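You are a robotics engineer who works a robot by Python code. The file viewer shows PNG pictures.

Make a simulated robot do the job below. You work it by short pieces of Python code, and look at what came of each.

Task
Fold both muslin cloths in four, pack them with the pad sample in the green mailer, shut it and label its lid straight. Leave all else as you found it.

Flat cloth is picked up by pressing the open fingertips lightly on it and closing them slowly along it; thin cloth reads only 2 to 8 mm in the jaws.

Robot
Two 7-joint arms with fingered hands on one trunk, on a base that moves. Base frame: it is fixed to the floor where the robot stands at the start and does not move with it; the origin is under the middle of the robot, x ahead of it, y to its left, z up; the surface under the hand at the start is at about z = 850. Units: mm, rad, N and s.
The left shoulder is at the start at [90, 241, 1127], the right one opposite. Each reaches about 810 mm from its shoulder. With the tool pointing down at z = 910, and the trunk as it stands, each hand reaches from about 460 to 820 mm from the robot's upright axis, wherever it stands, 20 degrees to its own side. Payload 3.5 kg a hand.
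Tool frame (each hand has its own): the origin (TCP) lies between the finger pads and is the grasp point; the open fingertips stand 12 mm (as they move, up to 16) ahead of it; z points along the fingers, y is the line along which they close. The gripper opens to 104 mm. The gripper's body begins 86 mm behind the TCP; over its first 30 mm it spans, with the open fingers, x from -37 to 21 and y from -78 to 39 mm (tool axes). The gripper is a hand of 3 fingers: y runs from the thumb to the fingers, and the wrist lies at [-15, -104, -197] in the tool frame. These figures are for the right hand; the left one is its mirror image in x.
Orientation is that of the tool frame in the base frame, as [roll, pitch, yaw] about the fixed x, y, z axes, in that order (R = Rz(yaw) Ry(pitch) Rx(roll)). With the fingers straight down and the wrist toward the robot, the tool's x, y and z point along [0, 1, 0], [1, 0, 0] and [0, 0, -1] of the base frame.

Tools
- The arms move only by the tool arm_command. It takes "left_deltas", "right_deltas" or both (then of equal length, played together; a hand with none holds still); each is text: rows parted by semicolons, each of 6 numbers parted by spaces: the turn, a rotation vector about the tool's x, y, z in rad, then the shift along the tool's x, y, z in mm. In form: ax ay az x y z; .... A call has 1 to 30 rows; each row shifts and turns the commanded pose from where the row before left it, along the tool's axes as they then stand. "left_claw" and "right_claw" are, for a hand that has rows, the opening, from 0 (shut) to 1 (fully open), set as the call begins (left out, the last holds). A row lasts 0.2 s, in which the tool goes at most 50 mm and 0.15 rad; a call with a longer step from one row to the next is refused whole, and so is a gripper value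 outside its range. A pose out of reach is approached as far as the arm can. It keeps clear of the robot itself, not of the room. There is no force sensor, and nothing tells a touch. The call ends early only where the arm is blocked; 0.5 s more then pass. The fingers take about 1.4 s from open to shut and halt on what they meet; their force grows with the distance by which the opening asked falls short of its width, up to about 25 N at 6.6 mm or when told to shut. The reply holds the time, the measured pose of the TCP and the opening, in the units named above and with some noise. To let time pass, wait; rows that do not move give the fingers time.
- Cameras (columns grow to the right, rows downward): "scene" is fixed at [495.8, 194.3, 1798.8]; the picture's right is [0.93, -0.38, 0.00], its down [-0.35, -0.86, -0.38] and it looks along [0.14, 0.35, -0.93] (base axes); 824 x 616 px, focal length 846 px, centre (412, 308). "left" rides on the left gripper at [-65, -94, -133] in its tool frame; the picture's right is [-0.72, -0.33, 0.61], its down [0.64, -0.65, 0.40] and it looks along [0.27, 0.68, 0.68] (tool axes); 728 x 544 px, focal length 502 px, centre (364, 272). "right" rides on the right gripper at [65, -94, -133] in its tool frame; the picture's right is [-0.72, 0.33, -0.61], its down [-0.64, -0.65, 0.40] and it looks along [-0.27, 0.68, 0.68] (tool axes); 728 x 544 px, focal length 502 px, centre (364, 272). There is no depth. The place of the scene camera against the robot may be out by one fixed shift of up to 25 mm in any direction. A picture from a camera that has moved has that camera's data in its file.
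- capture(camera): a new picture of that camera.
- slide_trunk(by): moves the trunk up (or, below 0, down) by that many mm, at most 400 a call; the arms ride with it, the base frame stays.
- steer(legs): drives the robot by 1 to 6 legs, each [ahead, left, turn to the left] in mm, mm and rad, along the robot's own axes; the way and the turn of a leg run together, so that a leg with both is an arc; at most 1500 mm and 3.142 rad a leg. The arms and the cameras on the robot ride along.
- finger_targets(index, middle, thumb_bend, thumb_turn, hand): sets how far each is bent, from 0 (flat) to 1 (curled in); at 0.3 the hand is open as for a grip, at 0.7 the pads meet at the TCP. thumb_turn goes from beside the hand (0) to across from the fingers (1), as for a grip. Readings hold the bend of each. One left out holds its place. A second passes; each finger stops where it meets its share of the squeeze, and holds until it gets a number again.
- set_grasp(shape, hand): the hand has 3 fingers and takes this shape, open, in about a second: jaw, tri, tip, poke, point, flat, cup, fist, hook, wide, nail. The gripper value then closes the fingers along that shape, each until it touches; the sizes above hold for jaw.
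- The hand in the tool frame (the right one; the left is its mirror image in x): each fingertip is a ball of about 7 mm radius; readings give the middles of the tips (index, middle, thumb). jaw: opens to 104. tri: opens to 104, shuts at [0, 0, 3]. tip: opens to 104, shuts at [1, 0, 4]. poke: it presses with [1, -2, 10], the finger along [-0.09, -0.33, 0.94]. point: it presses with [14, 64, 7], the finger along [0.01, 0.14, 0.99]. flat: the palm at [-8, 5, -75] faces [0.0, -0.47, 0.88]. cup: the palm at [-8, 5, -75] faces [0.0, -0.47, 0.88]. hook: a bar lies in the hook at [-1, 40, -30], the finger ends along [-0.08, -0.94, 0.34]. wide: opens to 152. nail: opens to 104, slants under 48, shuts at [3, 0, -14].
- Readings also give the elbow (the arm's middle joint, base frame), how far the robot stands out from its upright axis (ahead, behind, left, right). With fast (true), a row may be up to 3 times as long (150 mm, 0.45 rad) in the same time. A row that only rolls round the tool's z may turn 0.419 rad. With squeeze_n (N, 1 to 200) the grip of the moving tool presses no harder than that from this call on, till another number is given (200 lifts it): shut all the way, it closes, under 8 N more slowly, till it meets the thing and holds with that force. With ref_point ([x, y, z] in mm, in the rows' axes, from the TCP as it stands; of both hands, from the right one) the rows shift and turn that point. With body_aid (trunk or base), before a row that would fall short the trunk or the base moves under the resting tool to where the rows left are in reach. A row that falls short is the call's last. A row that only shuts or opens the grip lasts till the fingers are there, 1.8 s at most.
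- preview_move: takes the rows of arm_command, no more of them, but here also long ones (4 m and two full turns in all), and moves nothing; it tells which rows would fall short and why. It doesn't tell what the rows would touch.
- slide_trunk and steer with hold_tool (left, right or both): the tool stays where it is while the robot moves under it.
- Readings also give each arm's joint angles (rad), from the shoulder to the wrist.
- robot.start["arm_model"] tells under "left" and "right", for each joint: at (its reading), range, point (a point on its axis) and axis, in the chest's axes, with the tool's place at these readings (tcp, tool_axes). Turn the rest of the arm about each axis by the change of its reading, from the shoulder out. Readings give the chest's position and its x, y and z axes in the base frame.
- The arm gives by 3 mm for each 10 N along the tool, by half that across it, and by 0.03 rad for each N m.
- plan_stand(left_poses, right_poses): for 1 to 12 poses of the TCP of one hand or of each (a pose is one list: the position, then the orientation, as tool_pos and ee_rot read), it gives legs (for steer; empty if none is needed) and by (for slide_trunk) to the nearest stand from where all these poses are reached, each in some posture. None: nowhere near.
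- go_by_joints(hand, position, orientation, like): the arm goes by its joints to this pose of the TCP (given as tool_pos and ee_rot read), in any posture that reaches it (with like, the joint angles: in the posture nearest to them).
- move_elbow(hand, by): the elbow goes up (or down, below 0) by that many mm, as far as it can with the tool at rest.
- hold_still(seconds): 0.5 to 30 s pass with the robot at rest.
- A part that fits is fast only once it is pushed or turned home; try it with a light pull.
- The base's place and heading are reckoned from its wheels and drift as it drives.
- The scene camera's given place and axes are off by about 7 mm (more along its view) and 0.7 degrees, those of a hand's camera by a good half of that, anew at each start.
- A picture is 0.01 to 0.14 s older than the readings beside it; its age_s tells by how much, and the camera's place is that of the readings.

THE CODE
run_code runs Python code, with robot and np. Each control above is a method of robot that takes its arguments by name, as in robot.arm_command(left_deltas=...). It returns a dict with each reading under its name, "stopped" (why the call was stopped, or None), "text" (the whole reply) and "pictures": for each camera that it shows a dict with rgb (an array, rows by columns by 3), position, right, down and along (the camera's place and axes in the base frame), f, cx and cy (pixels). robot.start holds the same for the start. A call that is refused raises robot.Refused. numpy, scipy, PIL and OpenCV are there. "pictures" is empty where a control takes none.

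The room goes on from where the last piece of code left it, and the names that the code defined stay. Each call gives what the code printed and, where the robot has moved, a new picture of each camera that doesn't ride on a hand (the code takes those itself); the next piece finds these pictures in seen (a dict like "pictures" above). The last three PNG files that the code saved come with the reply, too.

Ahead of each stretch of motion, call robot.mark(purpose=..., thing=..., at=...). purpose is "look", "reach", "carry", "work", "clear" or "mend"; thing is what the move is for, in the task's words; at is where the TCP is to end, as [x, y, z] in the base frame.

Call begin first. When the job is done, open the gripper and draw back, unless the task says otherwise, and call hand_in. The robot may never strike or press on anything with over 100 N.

Request:
begin()

```text
The code runs in /workdir/runs/start0.
time_s: 0.0
left_tool_pos: [324.3, 466.7, 1061.4]
left_ee_rot: [3.141, -0.001, 1.569]
left_gripper_width: 103.6
left_shape: jaw
left_bend: [0.3, 0.3, 0.3, 0.97]
left_fingertips: [[-5.9, 57.3, 3.0], [10.8, 59.8, 4.0], [-0.2, -59.3, 2.8]]
left_joint angles: [-0.079, 1.134, 1.225, 2.25, 1.524, -1.93, 0.281]
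left_elbow: [71.5, 525.8, 1024.5]
right_tool_pos: [466.0, 82.8, 1071.5]
right_ee_rot: [-3.14, 0.001, 1.571]
right_gripper_width: 103.7
right_shape: jaw
right_bend: [0.3, 0.3, 0.3, 0.97]
right_fingertips: [[5.7, 58.1, 3.2], [-11.1, 59.7, 4.1], [0.6, -59.4, 2.2]]
right_joint angles: [1.983, -0.037, -1.304, 1.656, -1.995, 1.866, -1.571]
right_elbow: [382.0, -201.6, 1198.9]
trunk travel left (down, up): [-225.0, 529.0]
robot x, y, heading: [1.4, -0.2, 0.005]
stands out: [541.0, 240.0, 587.0, 297.0]
chest position: [70.5, -0.5, 1131.0]
chest axes: [[0.9807, 0.0, -0.1953], [0.0, 1.0, 0.0], [0.1953, 0.0, 0.9807]]
at 0 s; pictures: scene
```

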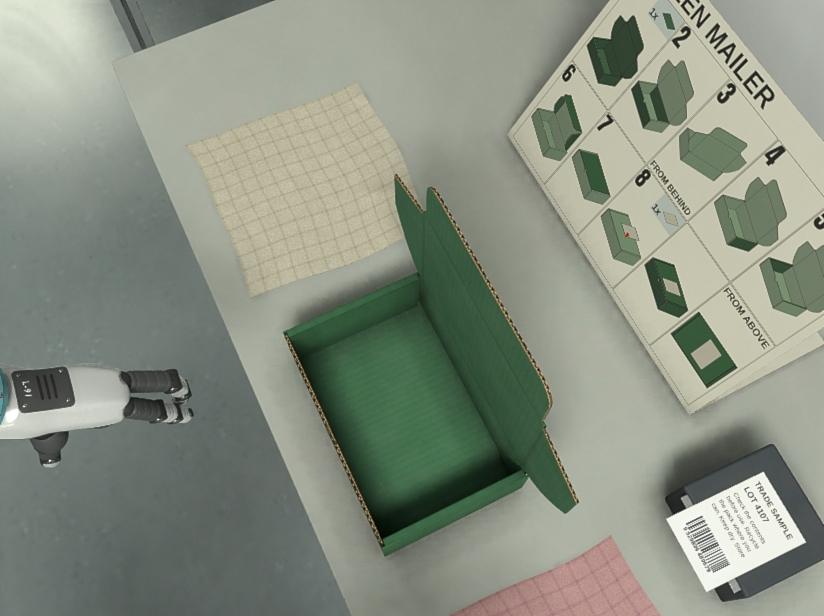

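```python
import numpy as np, cv2
from PIL import Image
print(robot.start.keys())
for k,v in robot.start.items():
    if k not in ('pictures','text'): print(k, v)
def save(p,name,scale=1):
    im=Image.fromarray(p['rgb'])
    if scale!=1: im=im.resize((int(im.width*scale),int(im.height*scale)),Image.LANCZOS)
    im.save(name)
P={}
for c in ['scene','left','right']:
    r=robot.capture(camera=c)
    P[c]=r['pictures'][c]
    print(c,{k:v for k,v in P[c].items() if k!='rgb'})
save(P['scene'],'s0.png',2);save(P['left'],'l0.png',1.5);save(P['right'],'r0.png',1.5)
```

```text
dict_keys(['stopped', 'text', 'time_s', 'left_tool_pos', 'left_ee_rot', 'left_gripper_width', 'left_shape', 'left_bend', 'left_fingertips', 'left_joint angles', 'left_elbow', 'right_tool_pos', 'right_ee_rot', 'right_gripper_width', 'right_shape', 'right_bend', 'right_fingertips', 'right_joint angles', 'right_elbow', 'trunk travel left (down, up)', 'robot x, y, heading', 'stands out', 'chest position', 'chest axes', 'pictures', 'arm_model'])
stopped None
time_s 0.0
left_tool_pos [324.3, 466.7, 1061.4]
left_ee_rot [3.141, -0.001, 1.569]
left_gripper_width 103.6
left_shape jaw
left_bend [0.3, 0.3, 0.3, 0.97]
left_fingertips [[-5.9, 57.3, 3.0], [10.8, 59.8, 4.0], [-0.2, -59.3, 2.8]]
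left_joint angles [-0.079, 1.134, 1.225, 2.25, 1.524, -1.93, 0.281]
left_elbow [71.5, 525.8, 1024.5]
right_tool_pos [466.0, 82.8, 1071.5]
right_ee_rot [-3.14, 0.001, 1.571]
right_gripper_width 103.7
right_shape jaw
right_bend [0.3, 0.3, 0.3, 0.97]
right_fingertips [[5.7, 58.1, 3.2], [-11.1, 59.7, 4.1], [0.6, -59.4, 2.2]]
right_joint angles [1.983, -0.037, -1.304, 1.656, -1.995, 1.866, -1.571]
right_elbow [382.0, -201.6, 1198.9]
trunk travel left (down, up) [-225.0, 529.0]
robot x, y, heading [1.4, -0.2, 0.005]
stands out [541.0, 240.0, 587.0, 297.0]
chest position [70.5, -0.5, 1131.0]
chest axes [[0.9807, 0.0, -0.1953], [0.0, 1.0, 0.0], [0.1953, 0.0, 0.9807]]
arm_model {'left': {'at': [-0.07854, 1.13429, 1.22487, 2.24886, 1.52385, -1.93016, 0.28013], 'range': [[-1.15192, 2.96706], [-0.40143, 2.56563], [-2.56563, 2.56563], [0.03491, 2.51327], [-2.86234, 2.86234], [-2.00713, 2.00713], [-3.00197, 3.00197]], 'point': [[20.0, 173.5, 0.0], [20.0, 240.5, 0.0], [17.0, 322.5, -38.1], [21.6, 525.3, -103.4], [58.1, 529.7, -17.4], [121.8, 480.7, 154.1], [162.8, 480.6, 117.5]], 'axis': [[0.0, -1.0, 0.0], [0.9969, 0.0, -0.0785], [0.0332, -0.9063, 0.4214], [0.9138, -0.1433, -0.3801], [-0.3361, 0.2588, -0.9056], [-0.185, -0.9609, -0.2059], [-0.7462, 0.001, 0.6657]], 'slides': [False, False, False, False, False, False, False], 'tcp': [262.7, 465.4, -19.0], 'tool_axes': [[0.001, 1.0, -0.0004], [0.9807, -0.0009, 0.1953], [0.1953, -0.0006, -0.9807]]}, 'right': {'at': [1.982, -0.03683, -1.30306, 1.65667, -1.99526, 1.86506, -1.5708], 'range': [[-1.15192, 2.96706], [-0.40143, 2.56563], [-2.56563, 2.56563], [0.03491, 2.51327], [-2.86234, 2.86234], [-2.00713, 2.00713], [-3.00197, 3.00197]], 'point': [[20.0, -173.5, 0.0], [20.0, -240.5, 0.0], [102.9, -237.2, 36.1], [292.3, -201.8, 127.0], [298.9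, -113.1, 156.2], [258.0, 68.1, 192.8], [299.0, 68.1, 156.2]], 'axis': [[0.0, -1.0, 0.0], [0.3997, 0.0, -0.9167], [0.916, 0.0367, 0.3994], [-0.3765, -0.2643, 0.8879], [-0.2162, 0.957, 0.1932], [-0.6658, 0.0003, -0.7461], [0.7461, -0.0001, -0.6658]], 'slides': [False, False, False, False, False, False, False], 'tcp': [399.0, 83.2, 19.8], 'tool_axes': [[0.0003, 1.0, 0.0002], [0.9808, -0.0003, 0.1952], [0.1952, 0.0001, -0.9808]]}}
scene {'position': array([ 495.8,  194.3, 1798.8]), 'right': array([ 0.9259, -0.3777,  0.    ]), 'down': array([-0.3495, -0.8569, -0.379 ]), 'along': array([ 0.1431,  0.3509, -0.9254]), 'f': 846.2, 'cx': 412.0, 'cy': 308.0, 'age_s': 0.059}
left {'position': array([ 230.1,  400.7, 1193.2]), 'right': array([-0.3254, -0.7207, -0.6122]), 'down': array([-0.6528,  0.6396, -0.406 ]), 'along': array([ 0.6841,  0.2674, -0.6785]), 'f': 502.3, 'cx': 364.0, 'cy': 272.0, 'age_s': 0.024}
right {'position': array([ 371.2,  148.6, 1204.1]), 'right': array([ 0.3253, -0.7191,  0.614 ]), 'down': array([-0.6517, -0.641 , -0.4055]), 'along': array([ 0.6852, -0.2682, -0.6771]), 'f': 502.3, 'cx': 364.0, 'cy': 272.0, 'age_s': 0.024}
at 0 s; pictures: s0.png, l0.png, r0.png
```

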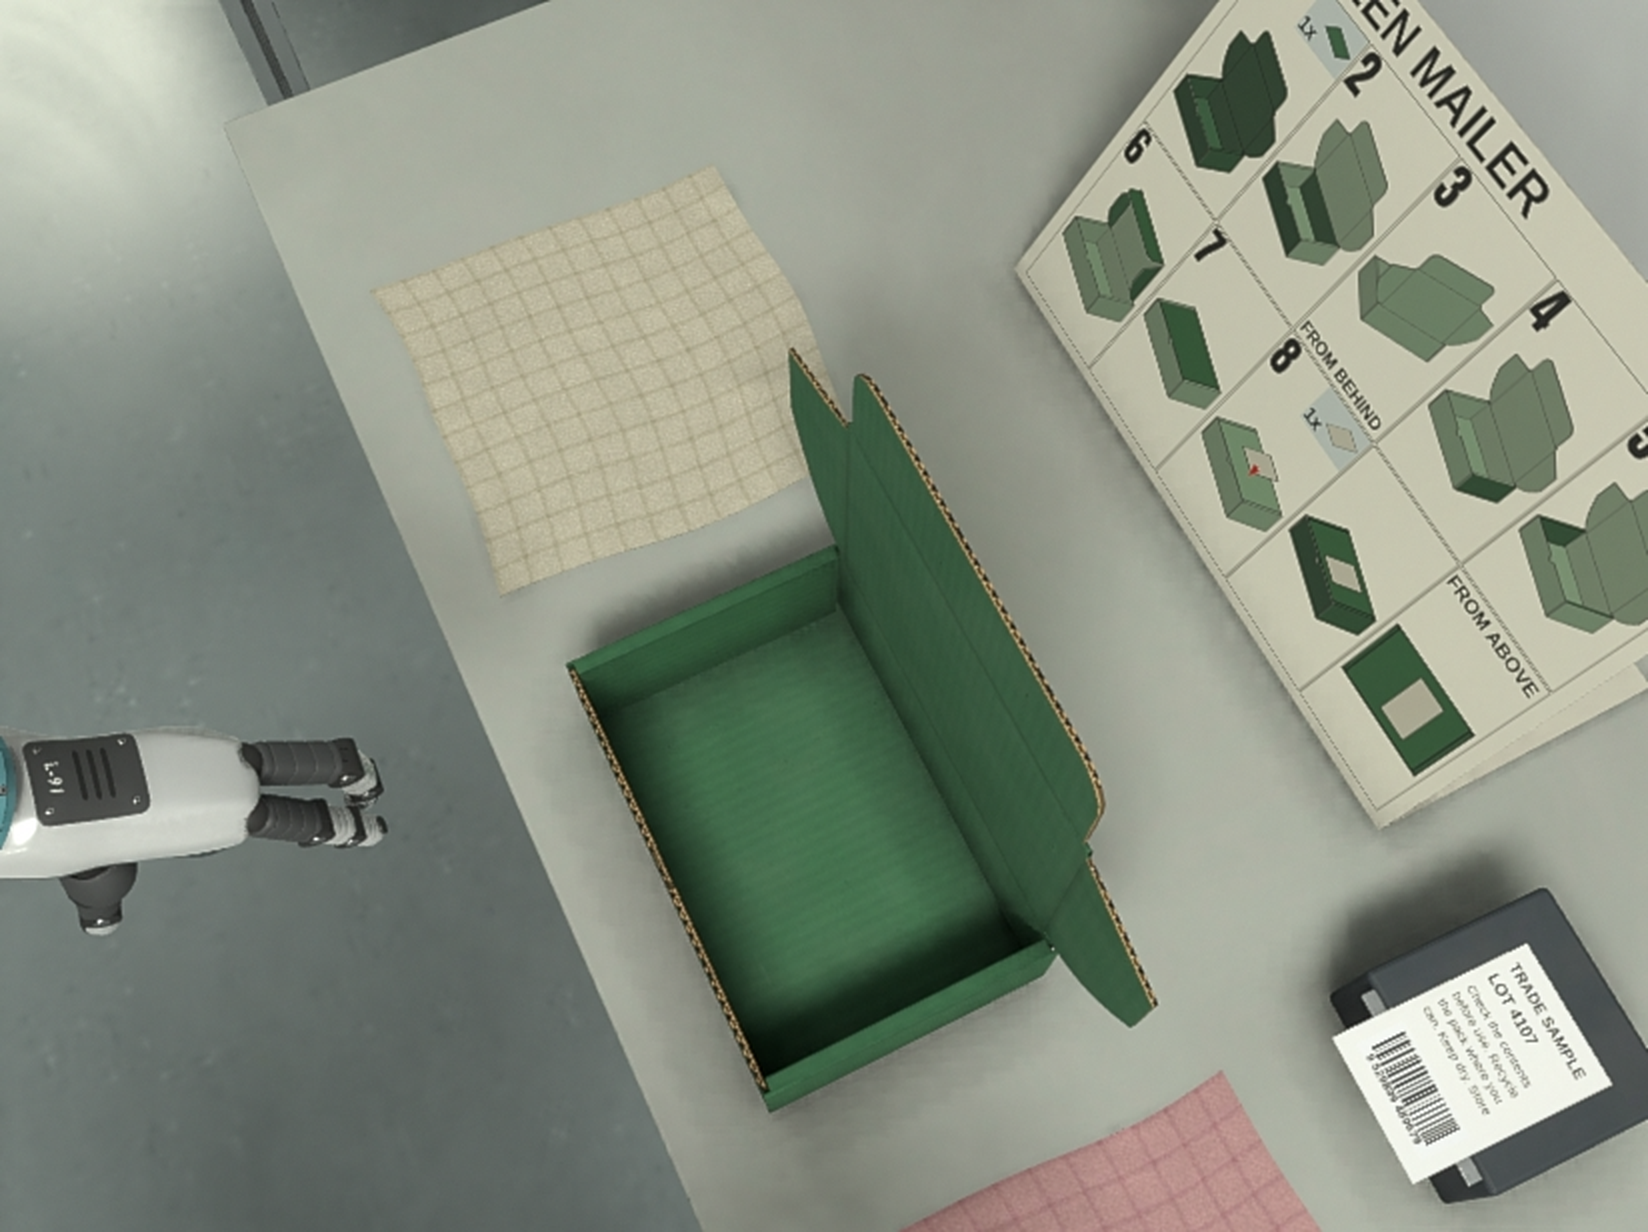

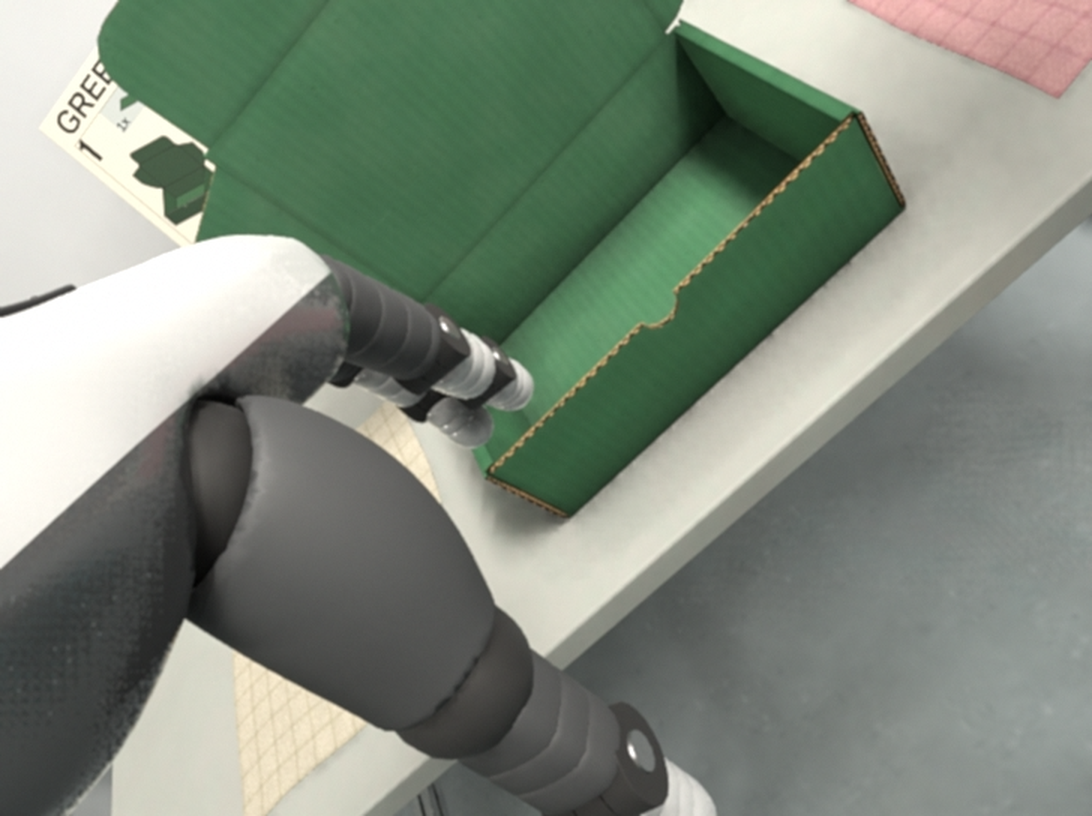

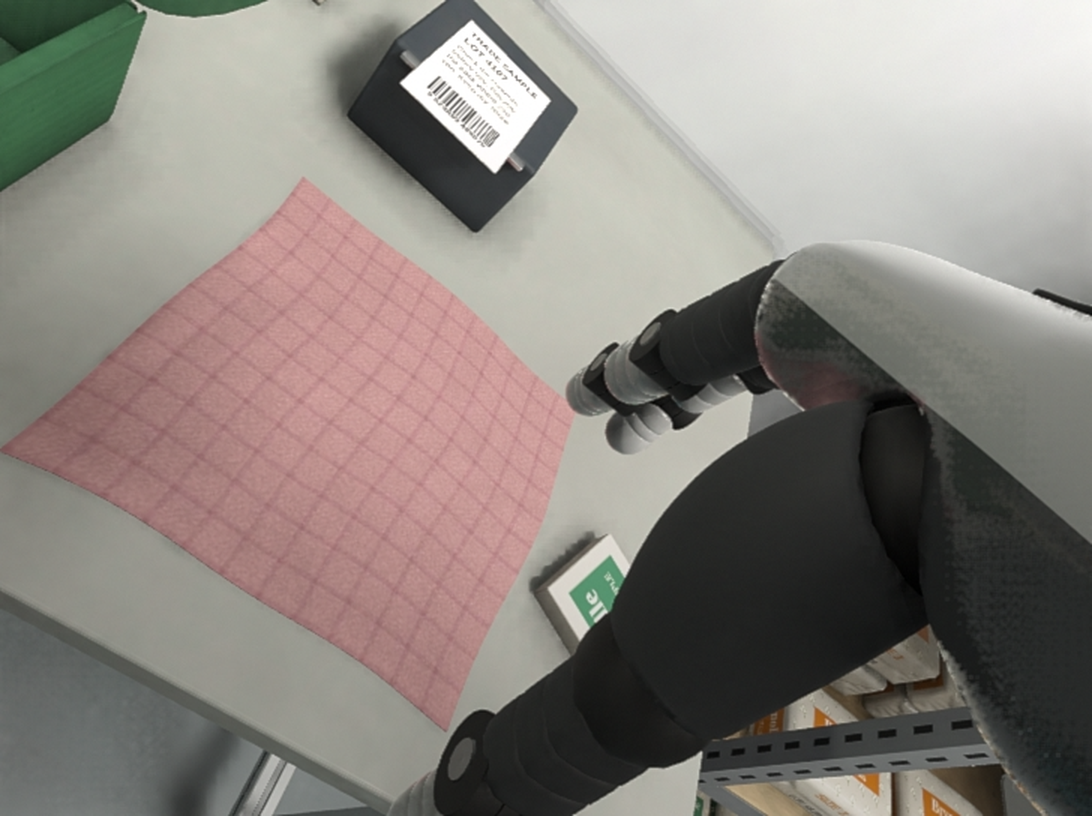

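```python
def ray(p,u,v):
    d=np.array(p['along'])+np.array(p['right'])*(u-p['cx'])/p['f']+np.array(p['down'])*(v-p['cy'])/p['f']
    return d/np.linalg.norm(d)
def bp(p,u,v,z=850):
    d=ray(p,u,v);o=np.array(p['position']);t=(z-o[2])/d[2];return o+t*d
def proj(p,X):
    d=np.array(X,float)-np.array(p['position']);w=d@np.array(p['along'])
    return np.array([p['cx']+p['f']*(d@np.array(p['right']))/w,p['cy']+p['f']*(d@np.array(p['down']))/w]).T
def tri(*obs):
    A=np.zeros((3,3));b=np.zeros(3)
    for p,u,v in obs:
        d=ray(p,u,v);M=np.eye(3)-np.outer(d,d);A+=M;b+=M@np.array(p['position'])
    X=np.linalg.solve(A,b)
    err=[np.linalg.norm(np.cross(X-np.array(p['position']),ray(p,u,v))) for p,u,v in obs]
    return X.round(1),np.round(err,1)
def ortho(p,x0,x1,y0,y1,z=850,s=1.5,grid=50):
    # top view: up = +x, left = +y
    H=int((x1-x0)*s);W=int((y1-y0)*s)
    X,Y=np.meshgrid(x1-(np.arange(H)+.5)/s,y1-(np.arange(W)+.5)/s,indexing='ij')
    Q=np.stack([X,Y,np.full_like(X,z)],-1).reshape(-1,3)
    uv=proj(p,Q).reshape(H,W,2).astype(np.float32)
    im=cv2.remap(p['rgb'],uv[...,0]-.5,uv[...,1]-.5,cv2.INTER_CUBIC)
    if grid:
        for x in range(int(np.ceil(x0/grid))*grid,int(x1)+1,grid):
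            r=int((x1-x)*s);ov=im.copy();cv2.line(ov,(0,r),(W,r),(0,0,255),1);im=cv2.addWeighted(im,.7,ov,.3,0);cv2.putText(im,str(x),(2,r-2),0,.4,(255,0,0),1)
        for y in range(int(np.ceil(y0/grid))*grid,int(y1)+1,grid):
            c=int((y1-y)*s);ov=im.copy();cv2.line(ov,(c,0),(c,H),(0,0,255),1);im=cv2.addWeighted(im,.7,ov,.3,0);cv2.putText(im,str(y),(c+2,12),0,.4,(255,0,0),1)
    return im
def crop(p,u0,v0,u1,v1,s,name):
    Image.fromarray(p['rgb'][v0:v1,u0:u1]).resize((int((u1-u0)*s),int((v1-v0)*s)),Image.BICUBIC).save(name)
S=P['scene'];L=P['left'];R=P['right']
Image.fromarray(ortho(S,350,1150,0,1100,s=1.3)).save('o1.png')
Image.fromarray(ortho(R,350,1150,-450,450,s=1.3)).save('o2.png')
src=np.float32([[507,135],[690,413],[860,290],[640,-40]])
dst=np.float32([[50,1000],[1550,1000],[1550,50],[50,50]])
Hm=cv2.getPerspectiveTransform(src,dst)
Image.fromarray(cv2.warpPerspective(S['rgb'],Hm,(1600,1050),flags=cv2.INTER_CUBIC)).save('sheet.png')
```

```text
at 0 s; pictures: o1.png, o2.png, sheet.png
```

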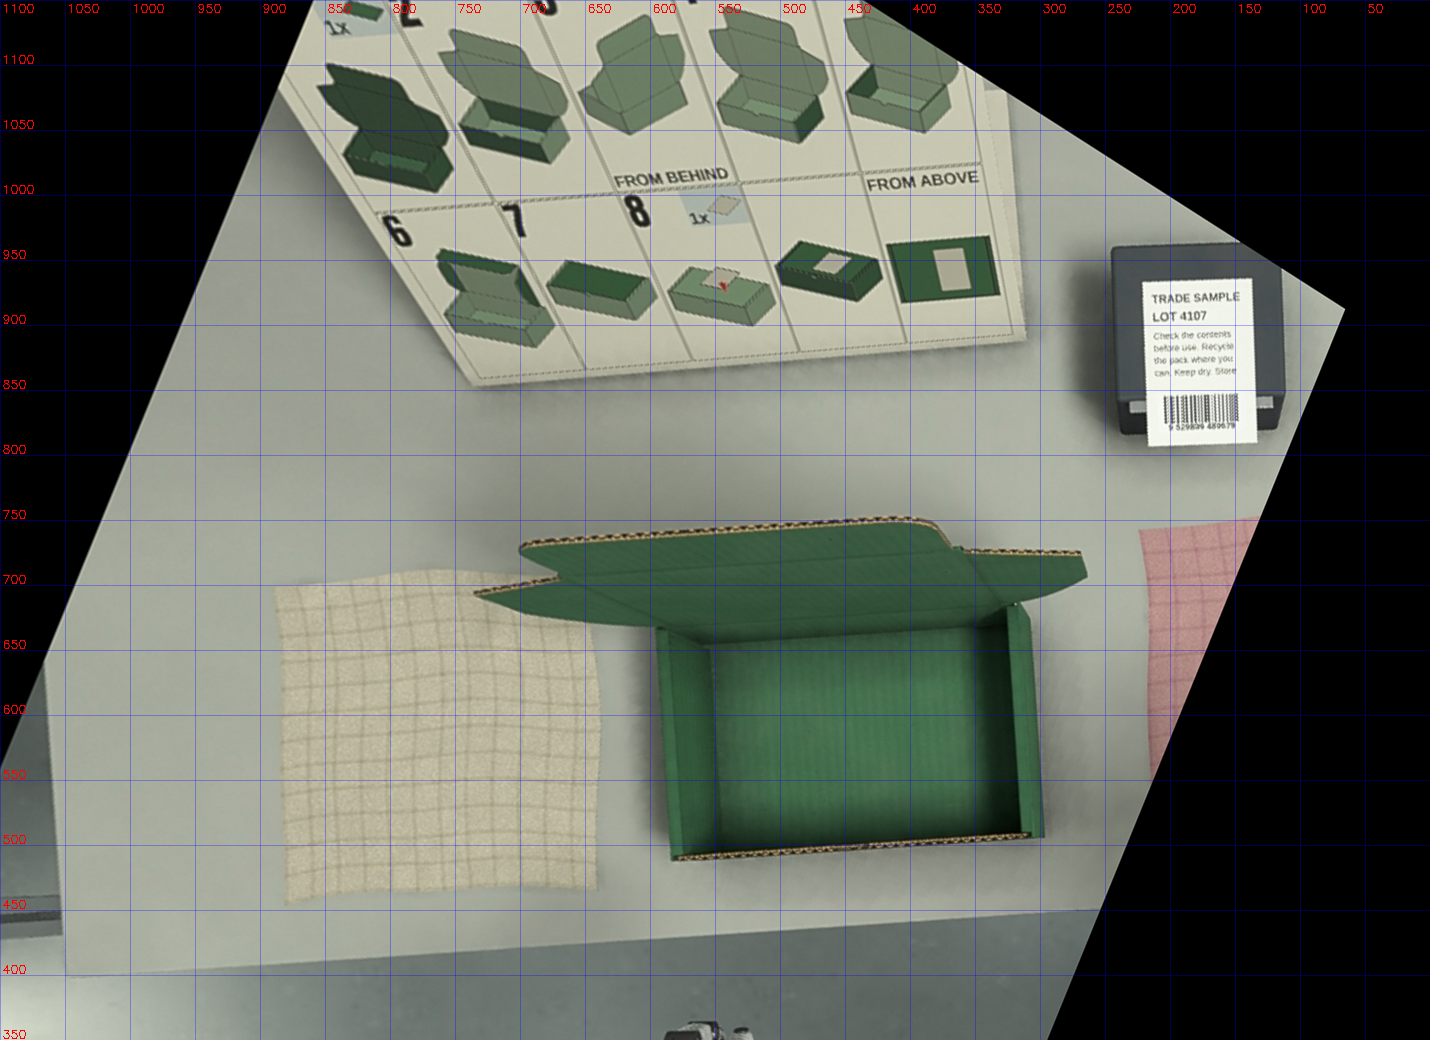

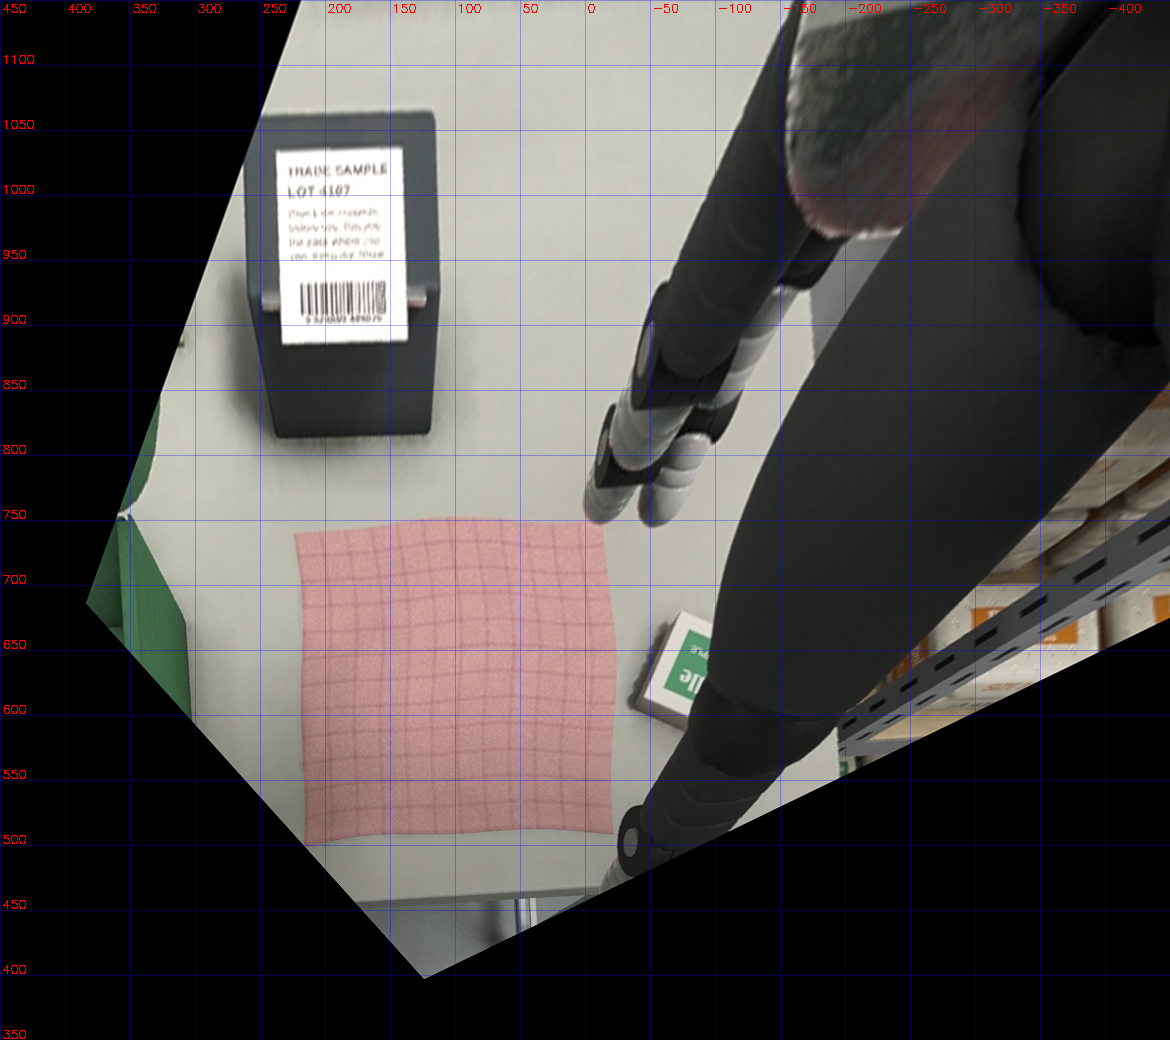

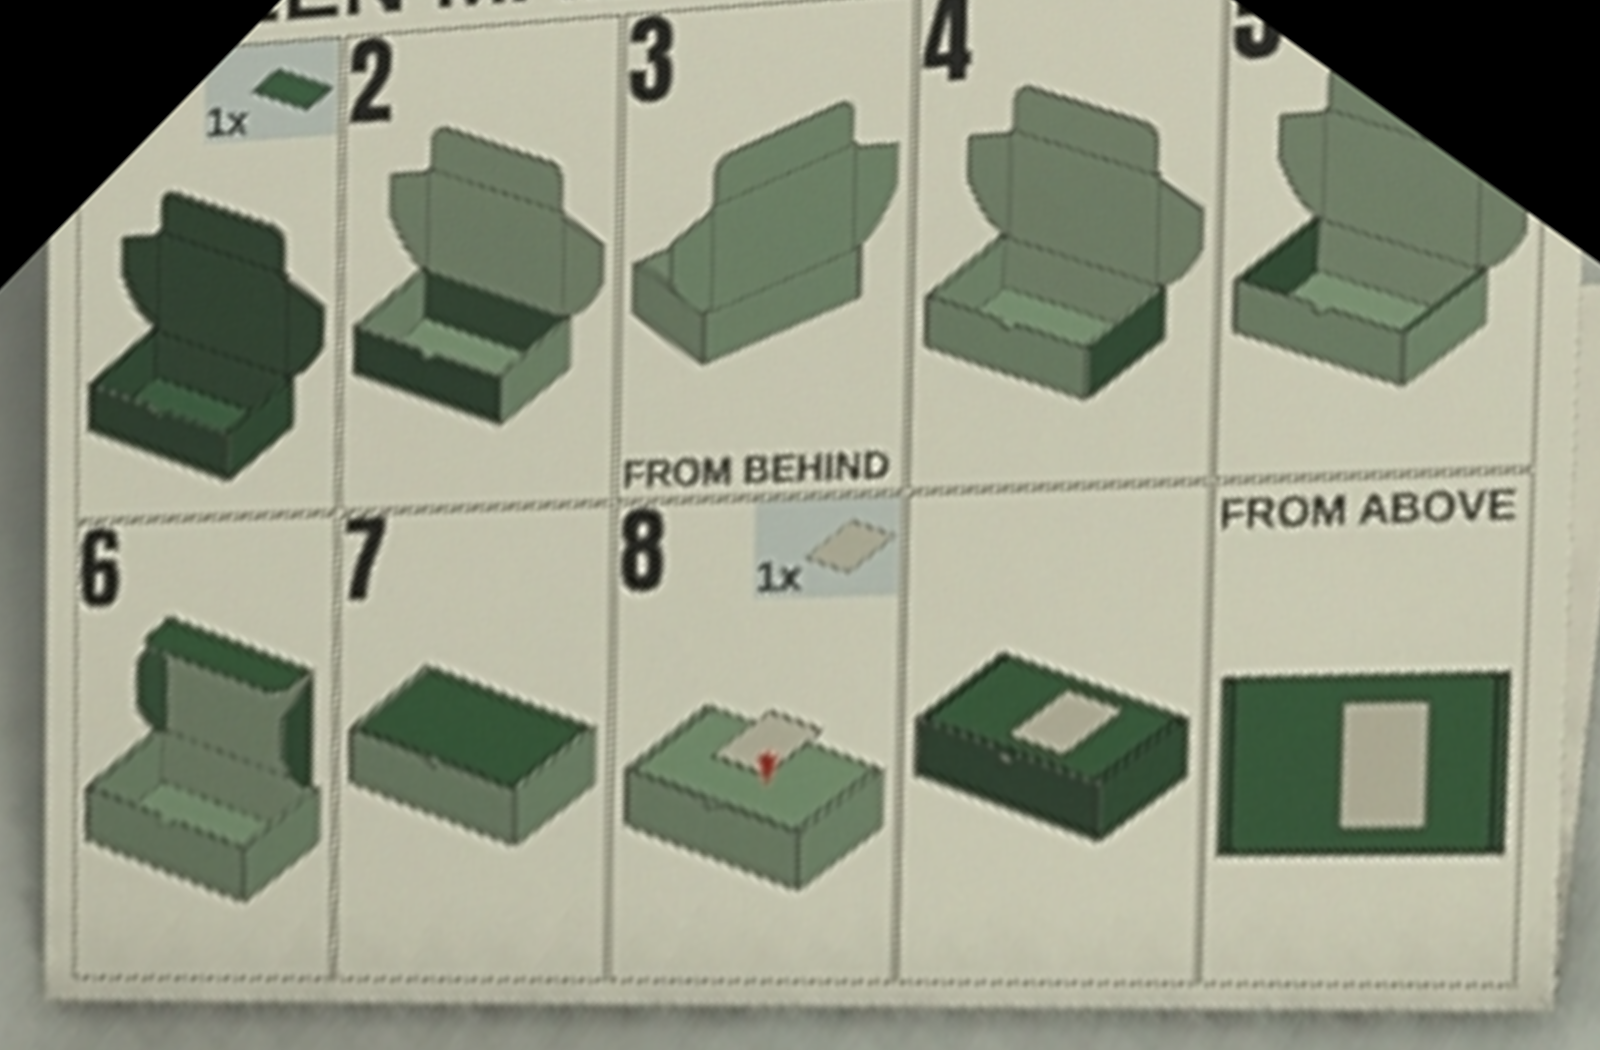

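```python
def gcrop(p,u0,v0,u1,v1,s,name=None,step=20,pts=None):
    im=np.array(Image.fromarray(p['rgb'][v0:v1,u0:u1]).resize((int((u1-u0)*s),int((v1-v0)*s)),Image.BICUBIC))
    for u in range((u0//step+1)*step,u1,step):
        c=int((u-u0)*s);cv2.line(im,(c,0),(c,8),(255,0,0),1);cv2.putText(im,str(u),(c-10,20),0,.4,(255,0,0),1)
    for v in range((v0//step+1)*step,v1,step):
        c=int((v-v0)*s);cv2.line(im,(0,c),(8,c),(255,0,0),1);cv2.putText(im,str(v),(10,c+4),0,.4,(255,0,0),1)
    if pts is not None:
        for X in pts:
            u,v=proj(p,X);cv2.circle(im,(int((u-u0)*s),int((v-v0)*s)),4,(255,0,255),1)
    if name: Image.fromarray(im).save(name)
    return im
gcrop(S,260,150,600,580,3.5,'a.png')
gcrop(L,20,0,640,380,2.5,'b.png')
gcrop(R,0,0,420,200,3.5,'c.png')
```

```text
at 0 s; pictures: a.png, b.png, c.png
```

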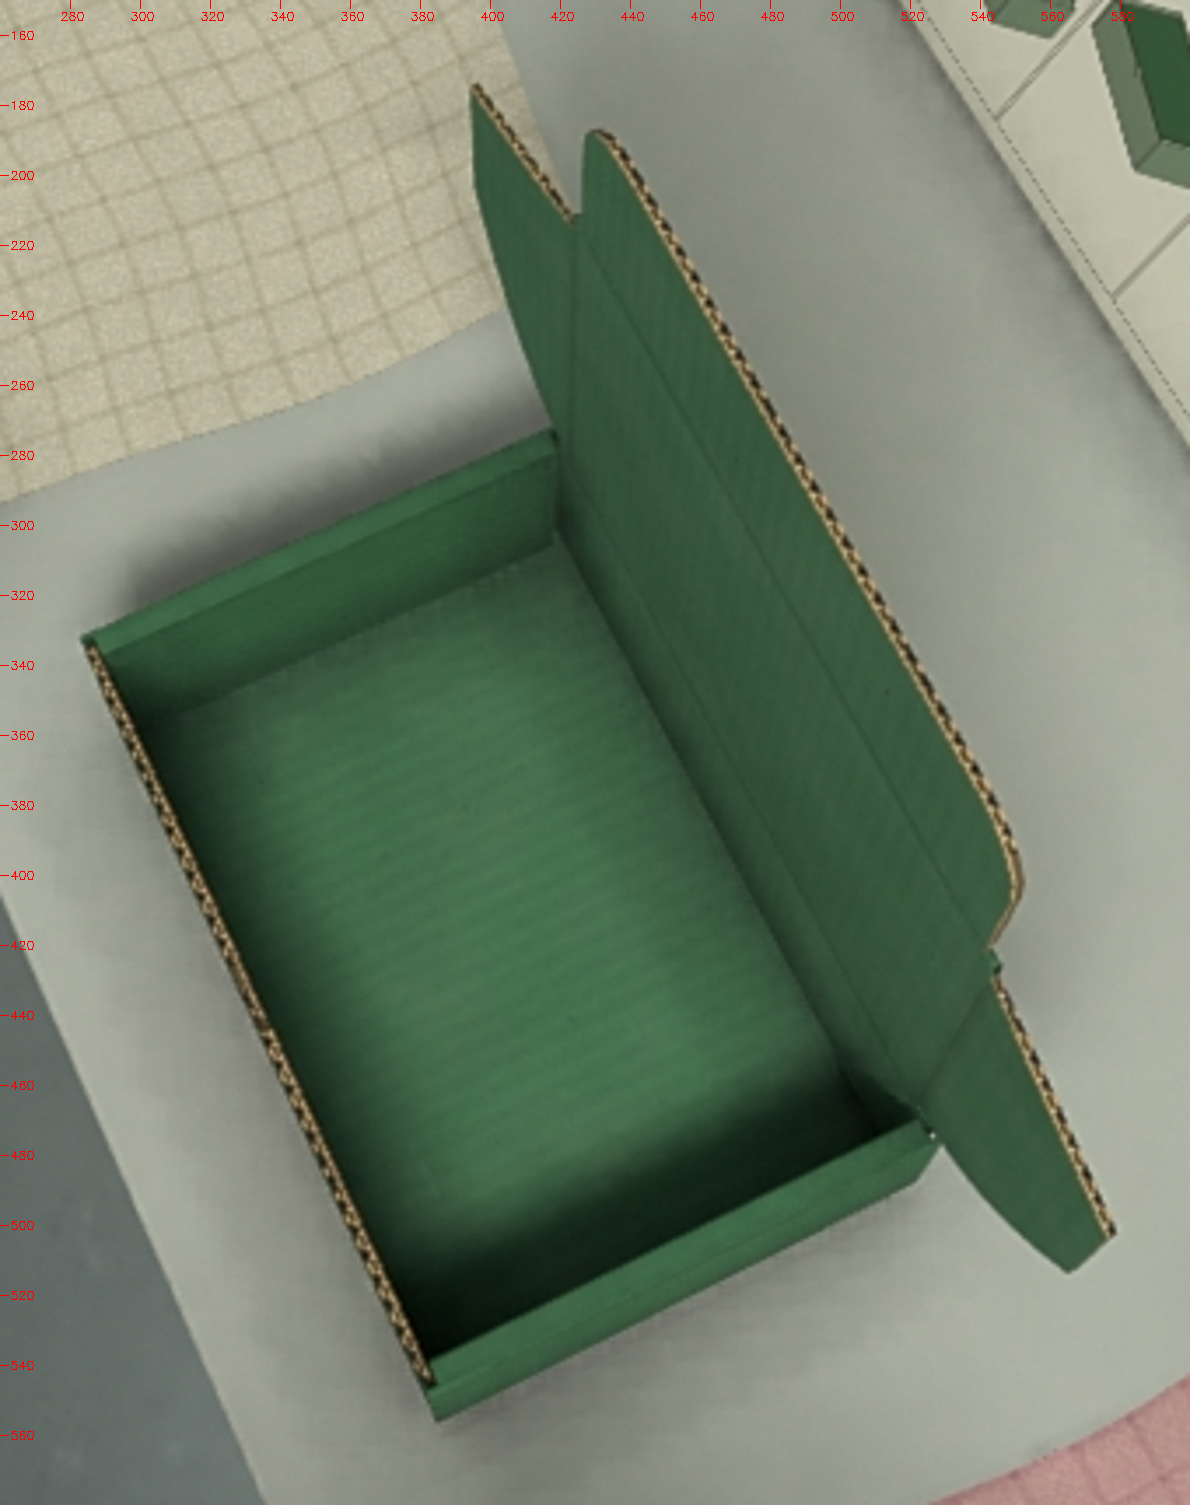

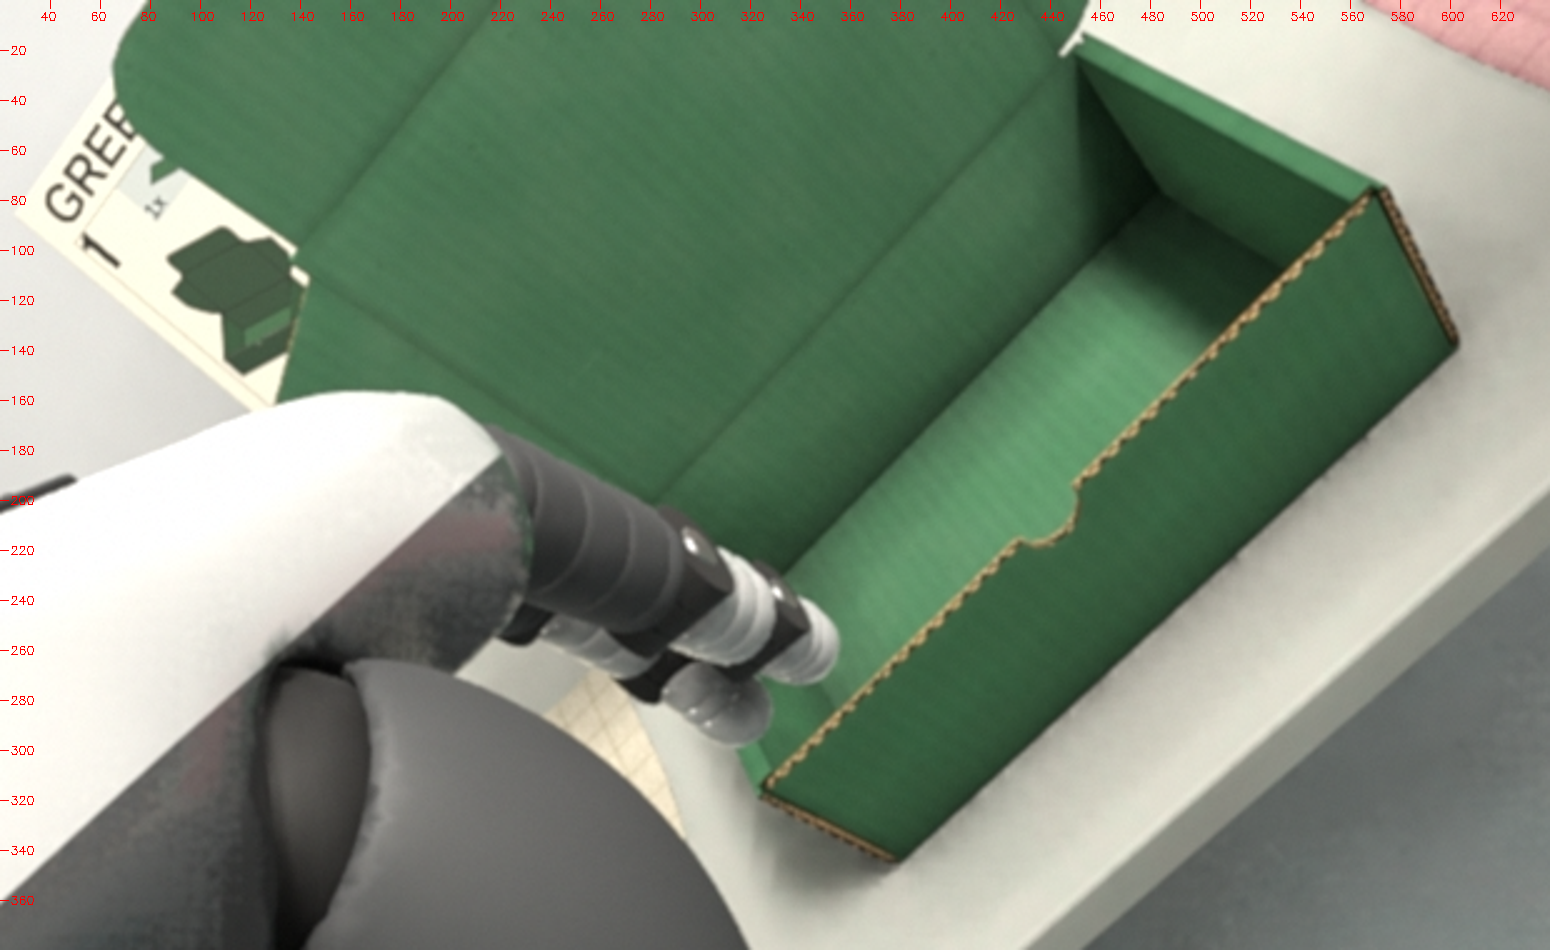

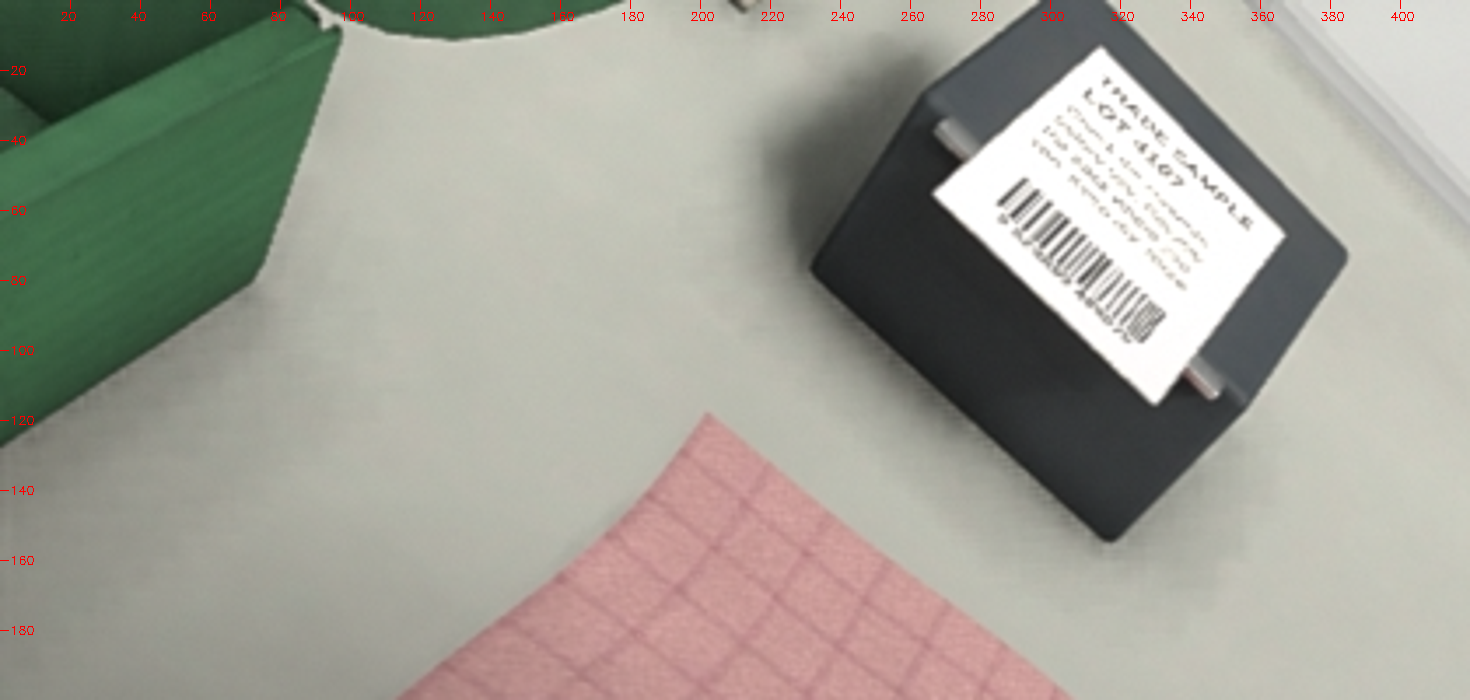

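```python
a=lambda x,y:(S,260+x/3.5,150+y/3.5)
b=lambda x,y:(L,20+x/2.5,y/2.5)
c=lambda x,y:(R,x/3.5,y/3.5)
print('FL top',tri(a(82,638),b(760,797)))
print('FR top',tri(a(428,1392),b(1387,187)))
print('FR bot',tri(a(437,1420),b(1460,345)))
print('BR top',tri(a(940,1143),b(1086,35),c(342,30)))
print('BR bot',tri(a(918,1182),c(254,281)))
print('lid L top',tri(a(578,215),b(291,260)))
print('FL bot',bp(*b(897,863)))
print('pink',tri((S,610.8,535.3),c(708,412)))
for n,s,r in [('lab FL',(1333/2,1036/2),(932,193)),('lab FR',(1416/2,1182/2),(1155,405)),('lab BL',(1528/2,943/2),(1102,45)),('lab BR',(1613/2,1085/2),(1286,236))]:
    print(n,tri((S,*s),c(*r)))
print('disp FL bot',bp(*c(811,268)),'FR bot',bp(*c(1110,543)))
print('cream',[bp(S,u/2,v/2).round() for u,v in [(372,291),(716,166),(503,597)]])
print('cream L',[bp(L,u/1.5,v/1.5).round() for u,v in [(393,402)]])
print('pink',[bp(R,u/1.5,v/1.5).round() for u,v in [(303,177),(2,450),(446,730),(574,407)]], bp(L,1058/1.5,97/1.5))
print('tri pink near left',tri((R,2/1.5,450/1.5),(L,1058/1.5,97/1.5)))
print('table edge',bp(S,112,62),bp(S,352,616),bp(L,1092/1.5,180/1.5),bp(L,560/1.5,640/1.5))
gcrop(R,330,330,480,480,6,'a.png')
gcrop(S,640,420,824,616,6,'b.png')
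```

```text
FL top (array([488.5, 552.6, 927.2]), array([1.1, 1.1]))
FR top (array([506.7, 299.5, 924.8]), array([2.6, 2.6]))
FR bot (array([507.3, 299.7, 850.9]), array([3.1, 3.1]))
BR top (array([673.3, 308.8, 924.3]), array([3.1, 3.8, 1.3]))
BR bot (array([675. , 308.3, 846.3]), array([0.7, 0.7]))
lid L top (array([ 655.3,  553.6, 1085.4]), array([1.1, 1.1]))
FL bot [493.22299479 554.82512721 850.        ]
pink (array([742.8, 224.4, 847.1]), array([0.5, 0.5]))
lab FL (array([784.4, 216. , 919.9]), array([0.5, 0.5]))
lab FR (array([788.7, 138.2, 918.5]), array([0.7, 0.7]))
lab BL (array([900.3, 219.4, 921.8]), array([0.3, 0.3]))
lab BR (array([903. , 141.4, 920.7]), array([0.5, 0.5]))
disp FL bot [814.75518981 237.28895669 850.        ] FR bot [817.37608426 119.83462726 850.        ]
cream [array([455., 880., 850.]), array([699., 888., 850.]), array([466., 639., 850.])]
cream L [array([701., 655., 850.])]
pink [array([739., 224., 850.]), array([499., 215., 850.]), array([509., -21., 850.]), array([749., -11., 850.])] [501.2860491  220.62641426 850.        ]
tri pink near left (array([503.2, 217.4, 844.8]), array([2., 2.]))
table edge [ 398.55730687 1048.47231299  850.        ] [451.39839171 252.9995302  850.        ] [451.91017921 246.69330988 850.        ] [431.01311342 590.62361497 850.        ]
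at 0 s; pictures: a.png, b.png
```

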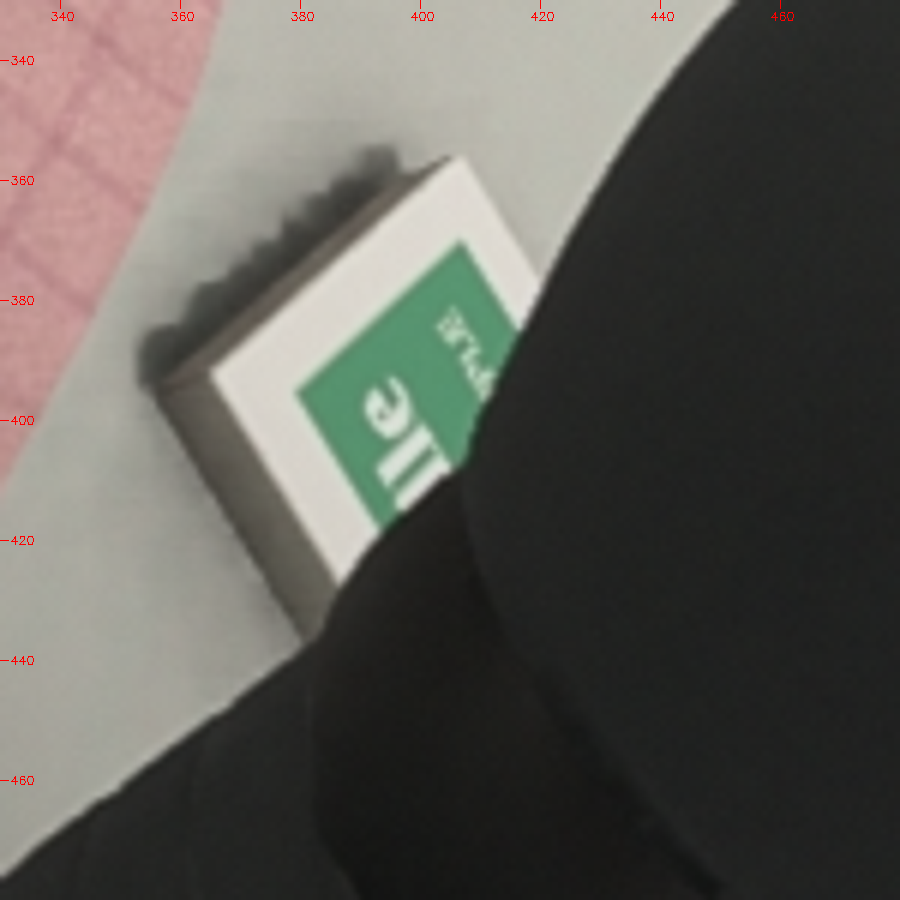

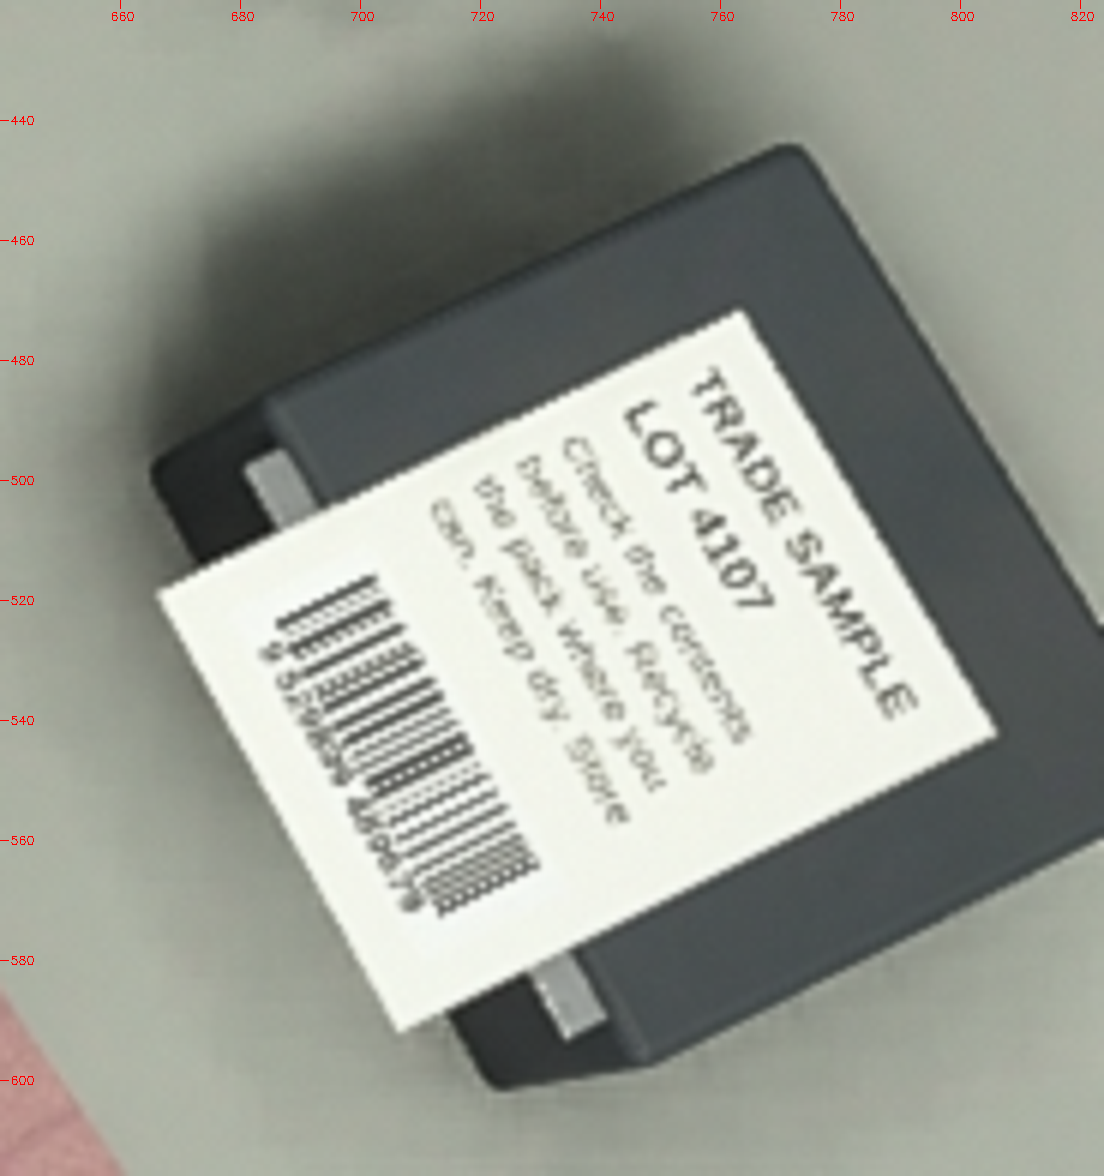

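```python
from scipy.spatial.transform import Rotation as Rot, Slerp
from scipy.interpolate import PchipInterpolator, CubicSpline
np.set_printoptions(precision=1,suppress=True,linewidth=160)
R0=np.array([[0,1,0],[1,0,0],[0,0,-1.]])
def ori(yaw=0,pitch=0,roll=0):
    # yaw about base z (deg), pitch>0: fingers point forward (wrist lower), roll about tool y
    return Rot.from_euler('z',yaw,degrees=True).as_matrix()@R0@Rot.from_euler('y',roll,degrees=True).as_matrix()@Rot.from_euler('x',-pitch,degrees=True).as_matrix()
def rpy(Rm): return Rot.from_matrix(Rm).as_euler('xyz')
def meas(r,h): return np.array(r[h+'_tool_pos'],float),Rot.from_euler('xyz',r[h+'_ee_rot']).as_matrix()
last=robot.start
cmd={h:meas(last,h) for h in ('left','right')}
def rows_of(start,poses):
    p,Rm=start;out=[]
    for q,Q in poses:
        out.append(np.r_[Rot.from_matrix(Rm.T@Q).as_rotvec(),Rm.T@(np.array(q,float)-p)]);p,Rm=np.array(q,float),Q
    return out
def txt(rows): return '; '.join(' '.join(('%.5f'%v if i<3 else '%.3f'%v) for i,v in enumerate(r)) for r in rows)
def pv(left=None,right=None):
    kw={}
    if left: kw['left_deltas']=txt(rows_of(cmd['left'],left))
    if right: kw['right_deltas']=txt(rows_of(cmd['right'],right))
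    r=robot.preview_move(**kw);print(r['text']);return r
def P6(p,Rm): return [float(v) for v in list(p)+list(rpy(Rm))]
Lp=[((500,260,1030),ori(-10)),((624,197,900),ori(-10)),((624,197,862),ori(-10)),((624,197,1000),ori(-10)),((515,195,875),ori(-10,35)),((530,100,862),ori(-90)),((530,100,1000),ori(-90)),((530,-10,875),ori(-90,-30))]
Rp=[((550,20,1000),ori(10)),((630,0,900),ori(10)),((630,0,862),ori(10)),((630,0,1000),ori(10)),((521,-2,875),ori(10,35)),((610,100,862),ori(90)),((610,100,1000),ori(90)),((610,-10,875),ori(90,30))]
r=pv(Lp,Rp);print({k:v for k,v in r.items() if k!='text'})
r=robot.plan_stand(left_poses=[P6(*x) for x in Lp[1:]],right_poses=[P6(*x) for x in Rp[1:]]);print(r['text'])
```

```text
left hand would fall short: row 8 (row 8: joint 1, 2 at its end (1 is at the shoulder); short by 146.0 mm and 0.454 rad; another posture of the arm reaches the last pose; with body_aid the robot looks for a place from which the rows are in reach)
right hand would fall short: row 6, 7 (row 6: joint 3, 5 at its end (1 is at the shoulder); short by 123.0 mm and 1.361 rad; another posture of the arm reaches the last pose; with body_aid the robot looks for a place from which the rows are in reach)
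left fingertips at the last pose, as now bent (base frame): [[524.0, -60.0, 844.0], [541.0, -61.0, 843.0], [530.0, 41.0, 903.0]]
right fingertips at the last pose, as now bent (base frame): [[604.0, 42.0, 903.0], [621.0, 44.0, 902.0], [610.0, -59.0, 845.0]]
{'stopped': None, 'left hand would fall short': 'row 8 (row 8: joint 1, 2 at its end (1 is at the shoulder); short by 146.0 mm and 0.454 rad; another posture of the arm reaches the last pose; with body_aid the robot looks for a place from which the rows are in reach)', 'right hand would fall short': 'row 6, 7 (row 6: joint 3, 5 at its end (1 is at the shoulder); short by 123.0 mm and 1.361 rad; another posture of the arm reaches the last pose; with body_aid the robot looks for a place from which the rows are in reach)', 'left fingertips at the last pose, as now bent (base frame)': [[524.0, -60.0, 844.0], [541.0, -61.0, 843.0], [530.0, 41.0, 903.0]], 'right fingertips at the last pose, as now bent (base frame)': [[604.0, 42.0, 903.0], [621.0, 44.0, 902.0], [610.0, -59.0, 845.0]], 'pictures': {}}
legs: [[75.0, -75.0, 0.0], [0.0, 0.0, 0.262]]
by: 0.0
at 0 s; pictures: scene
```

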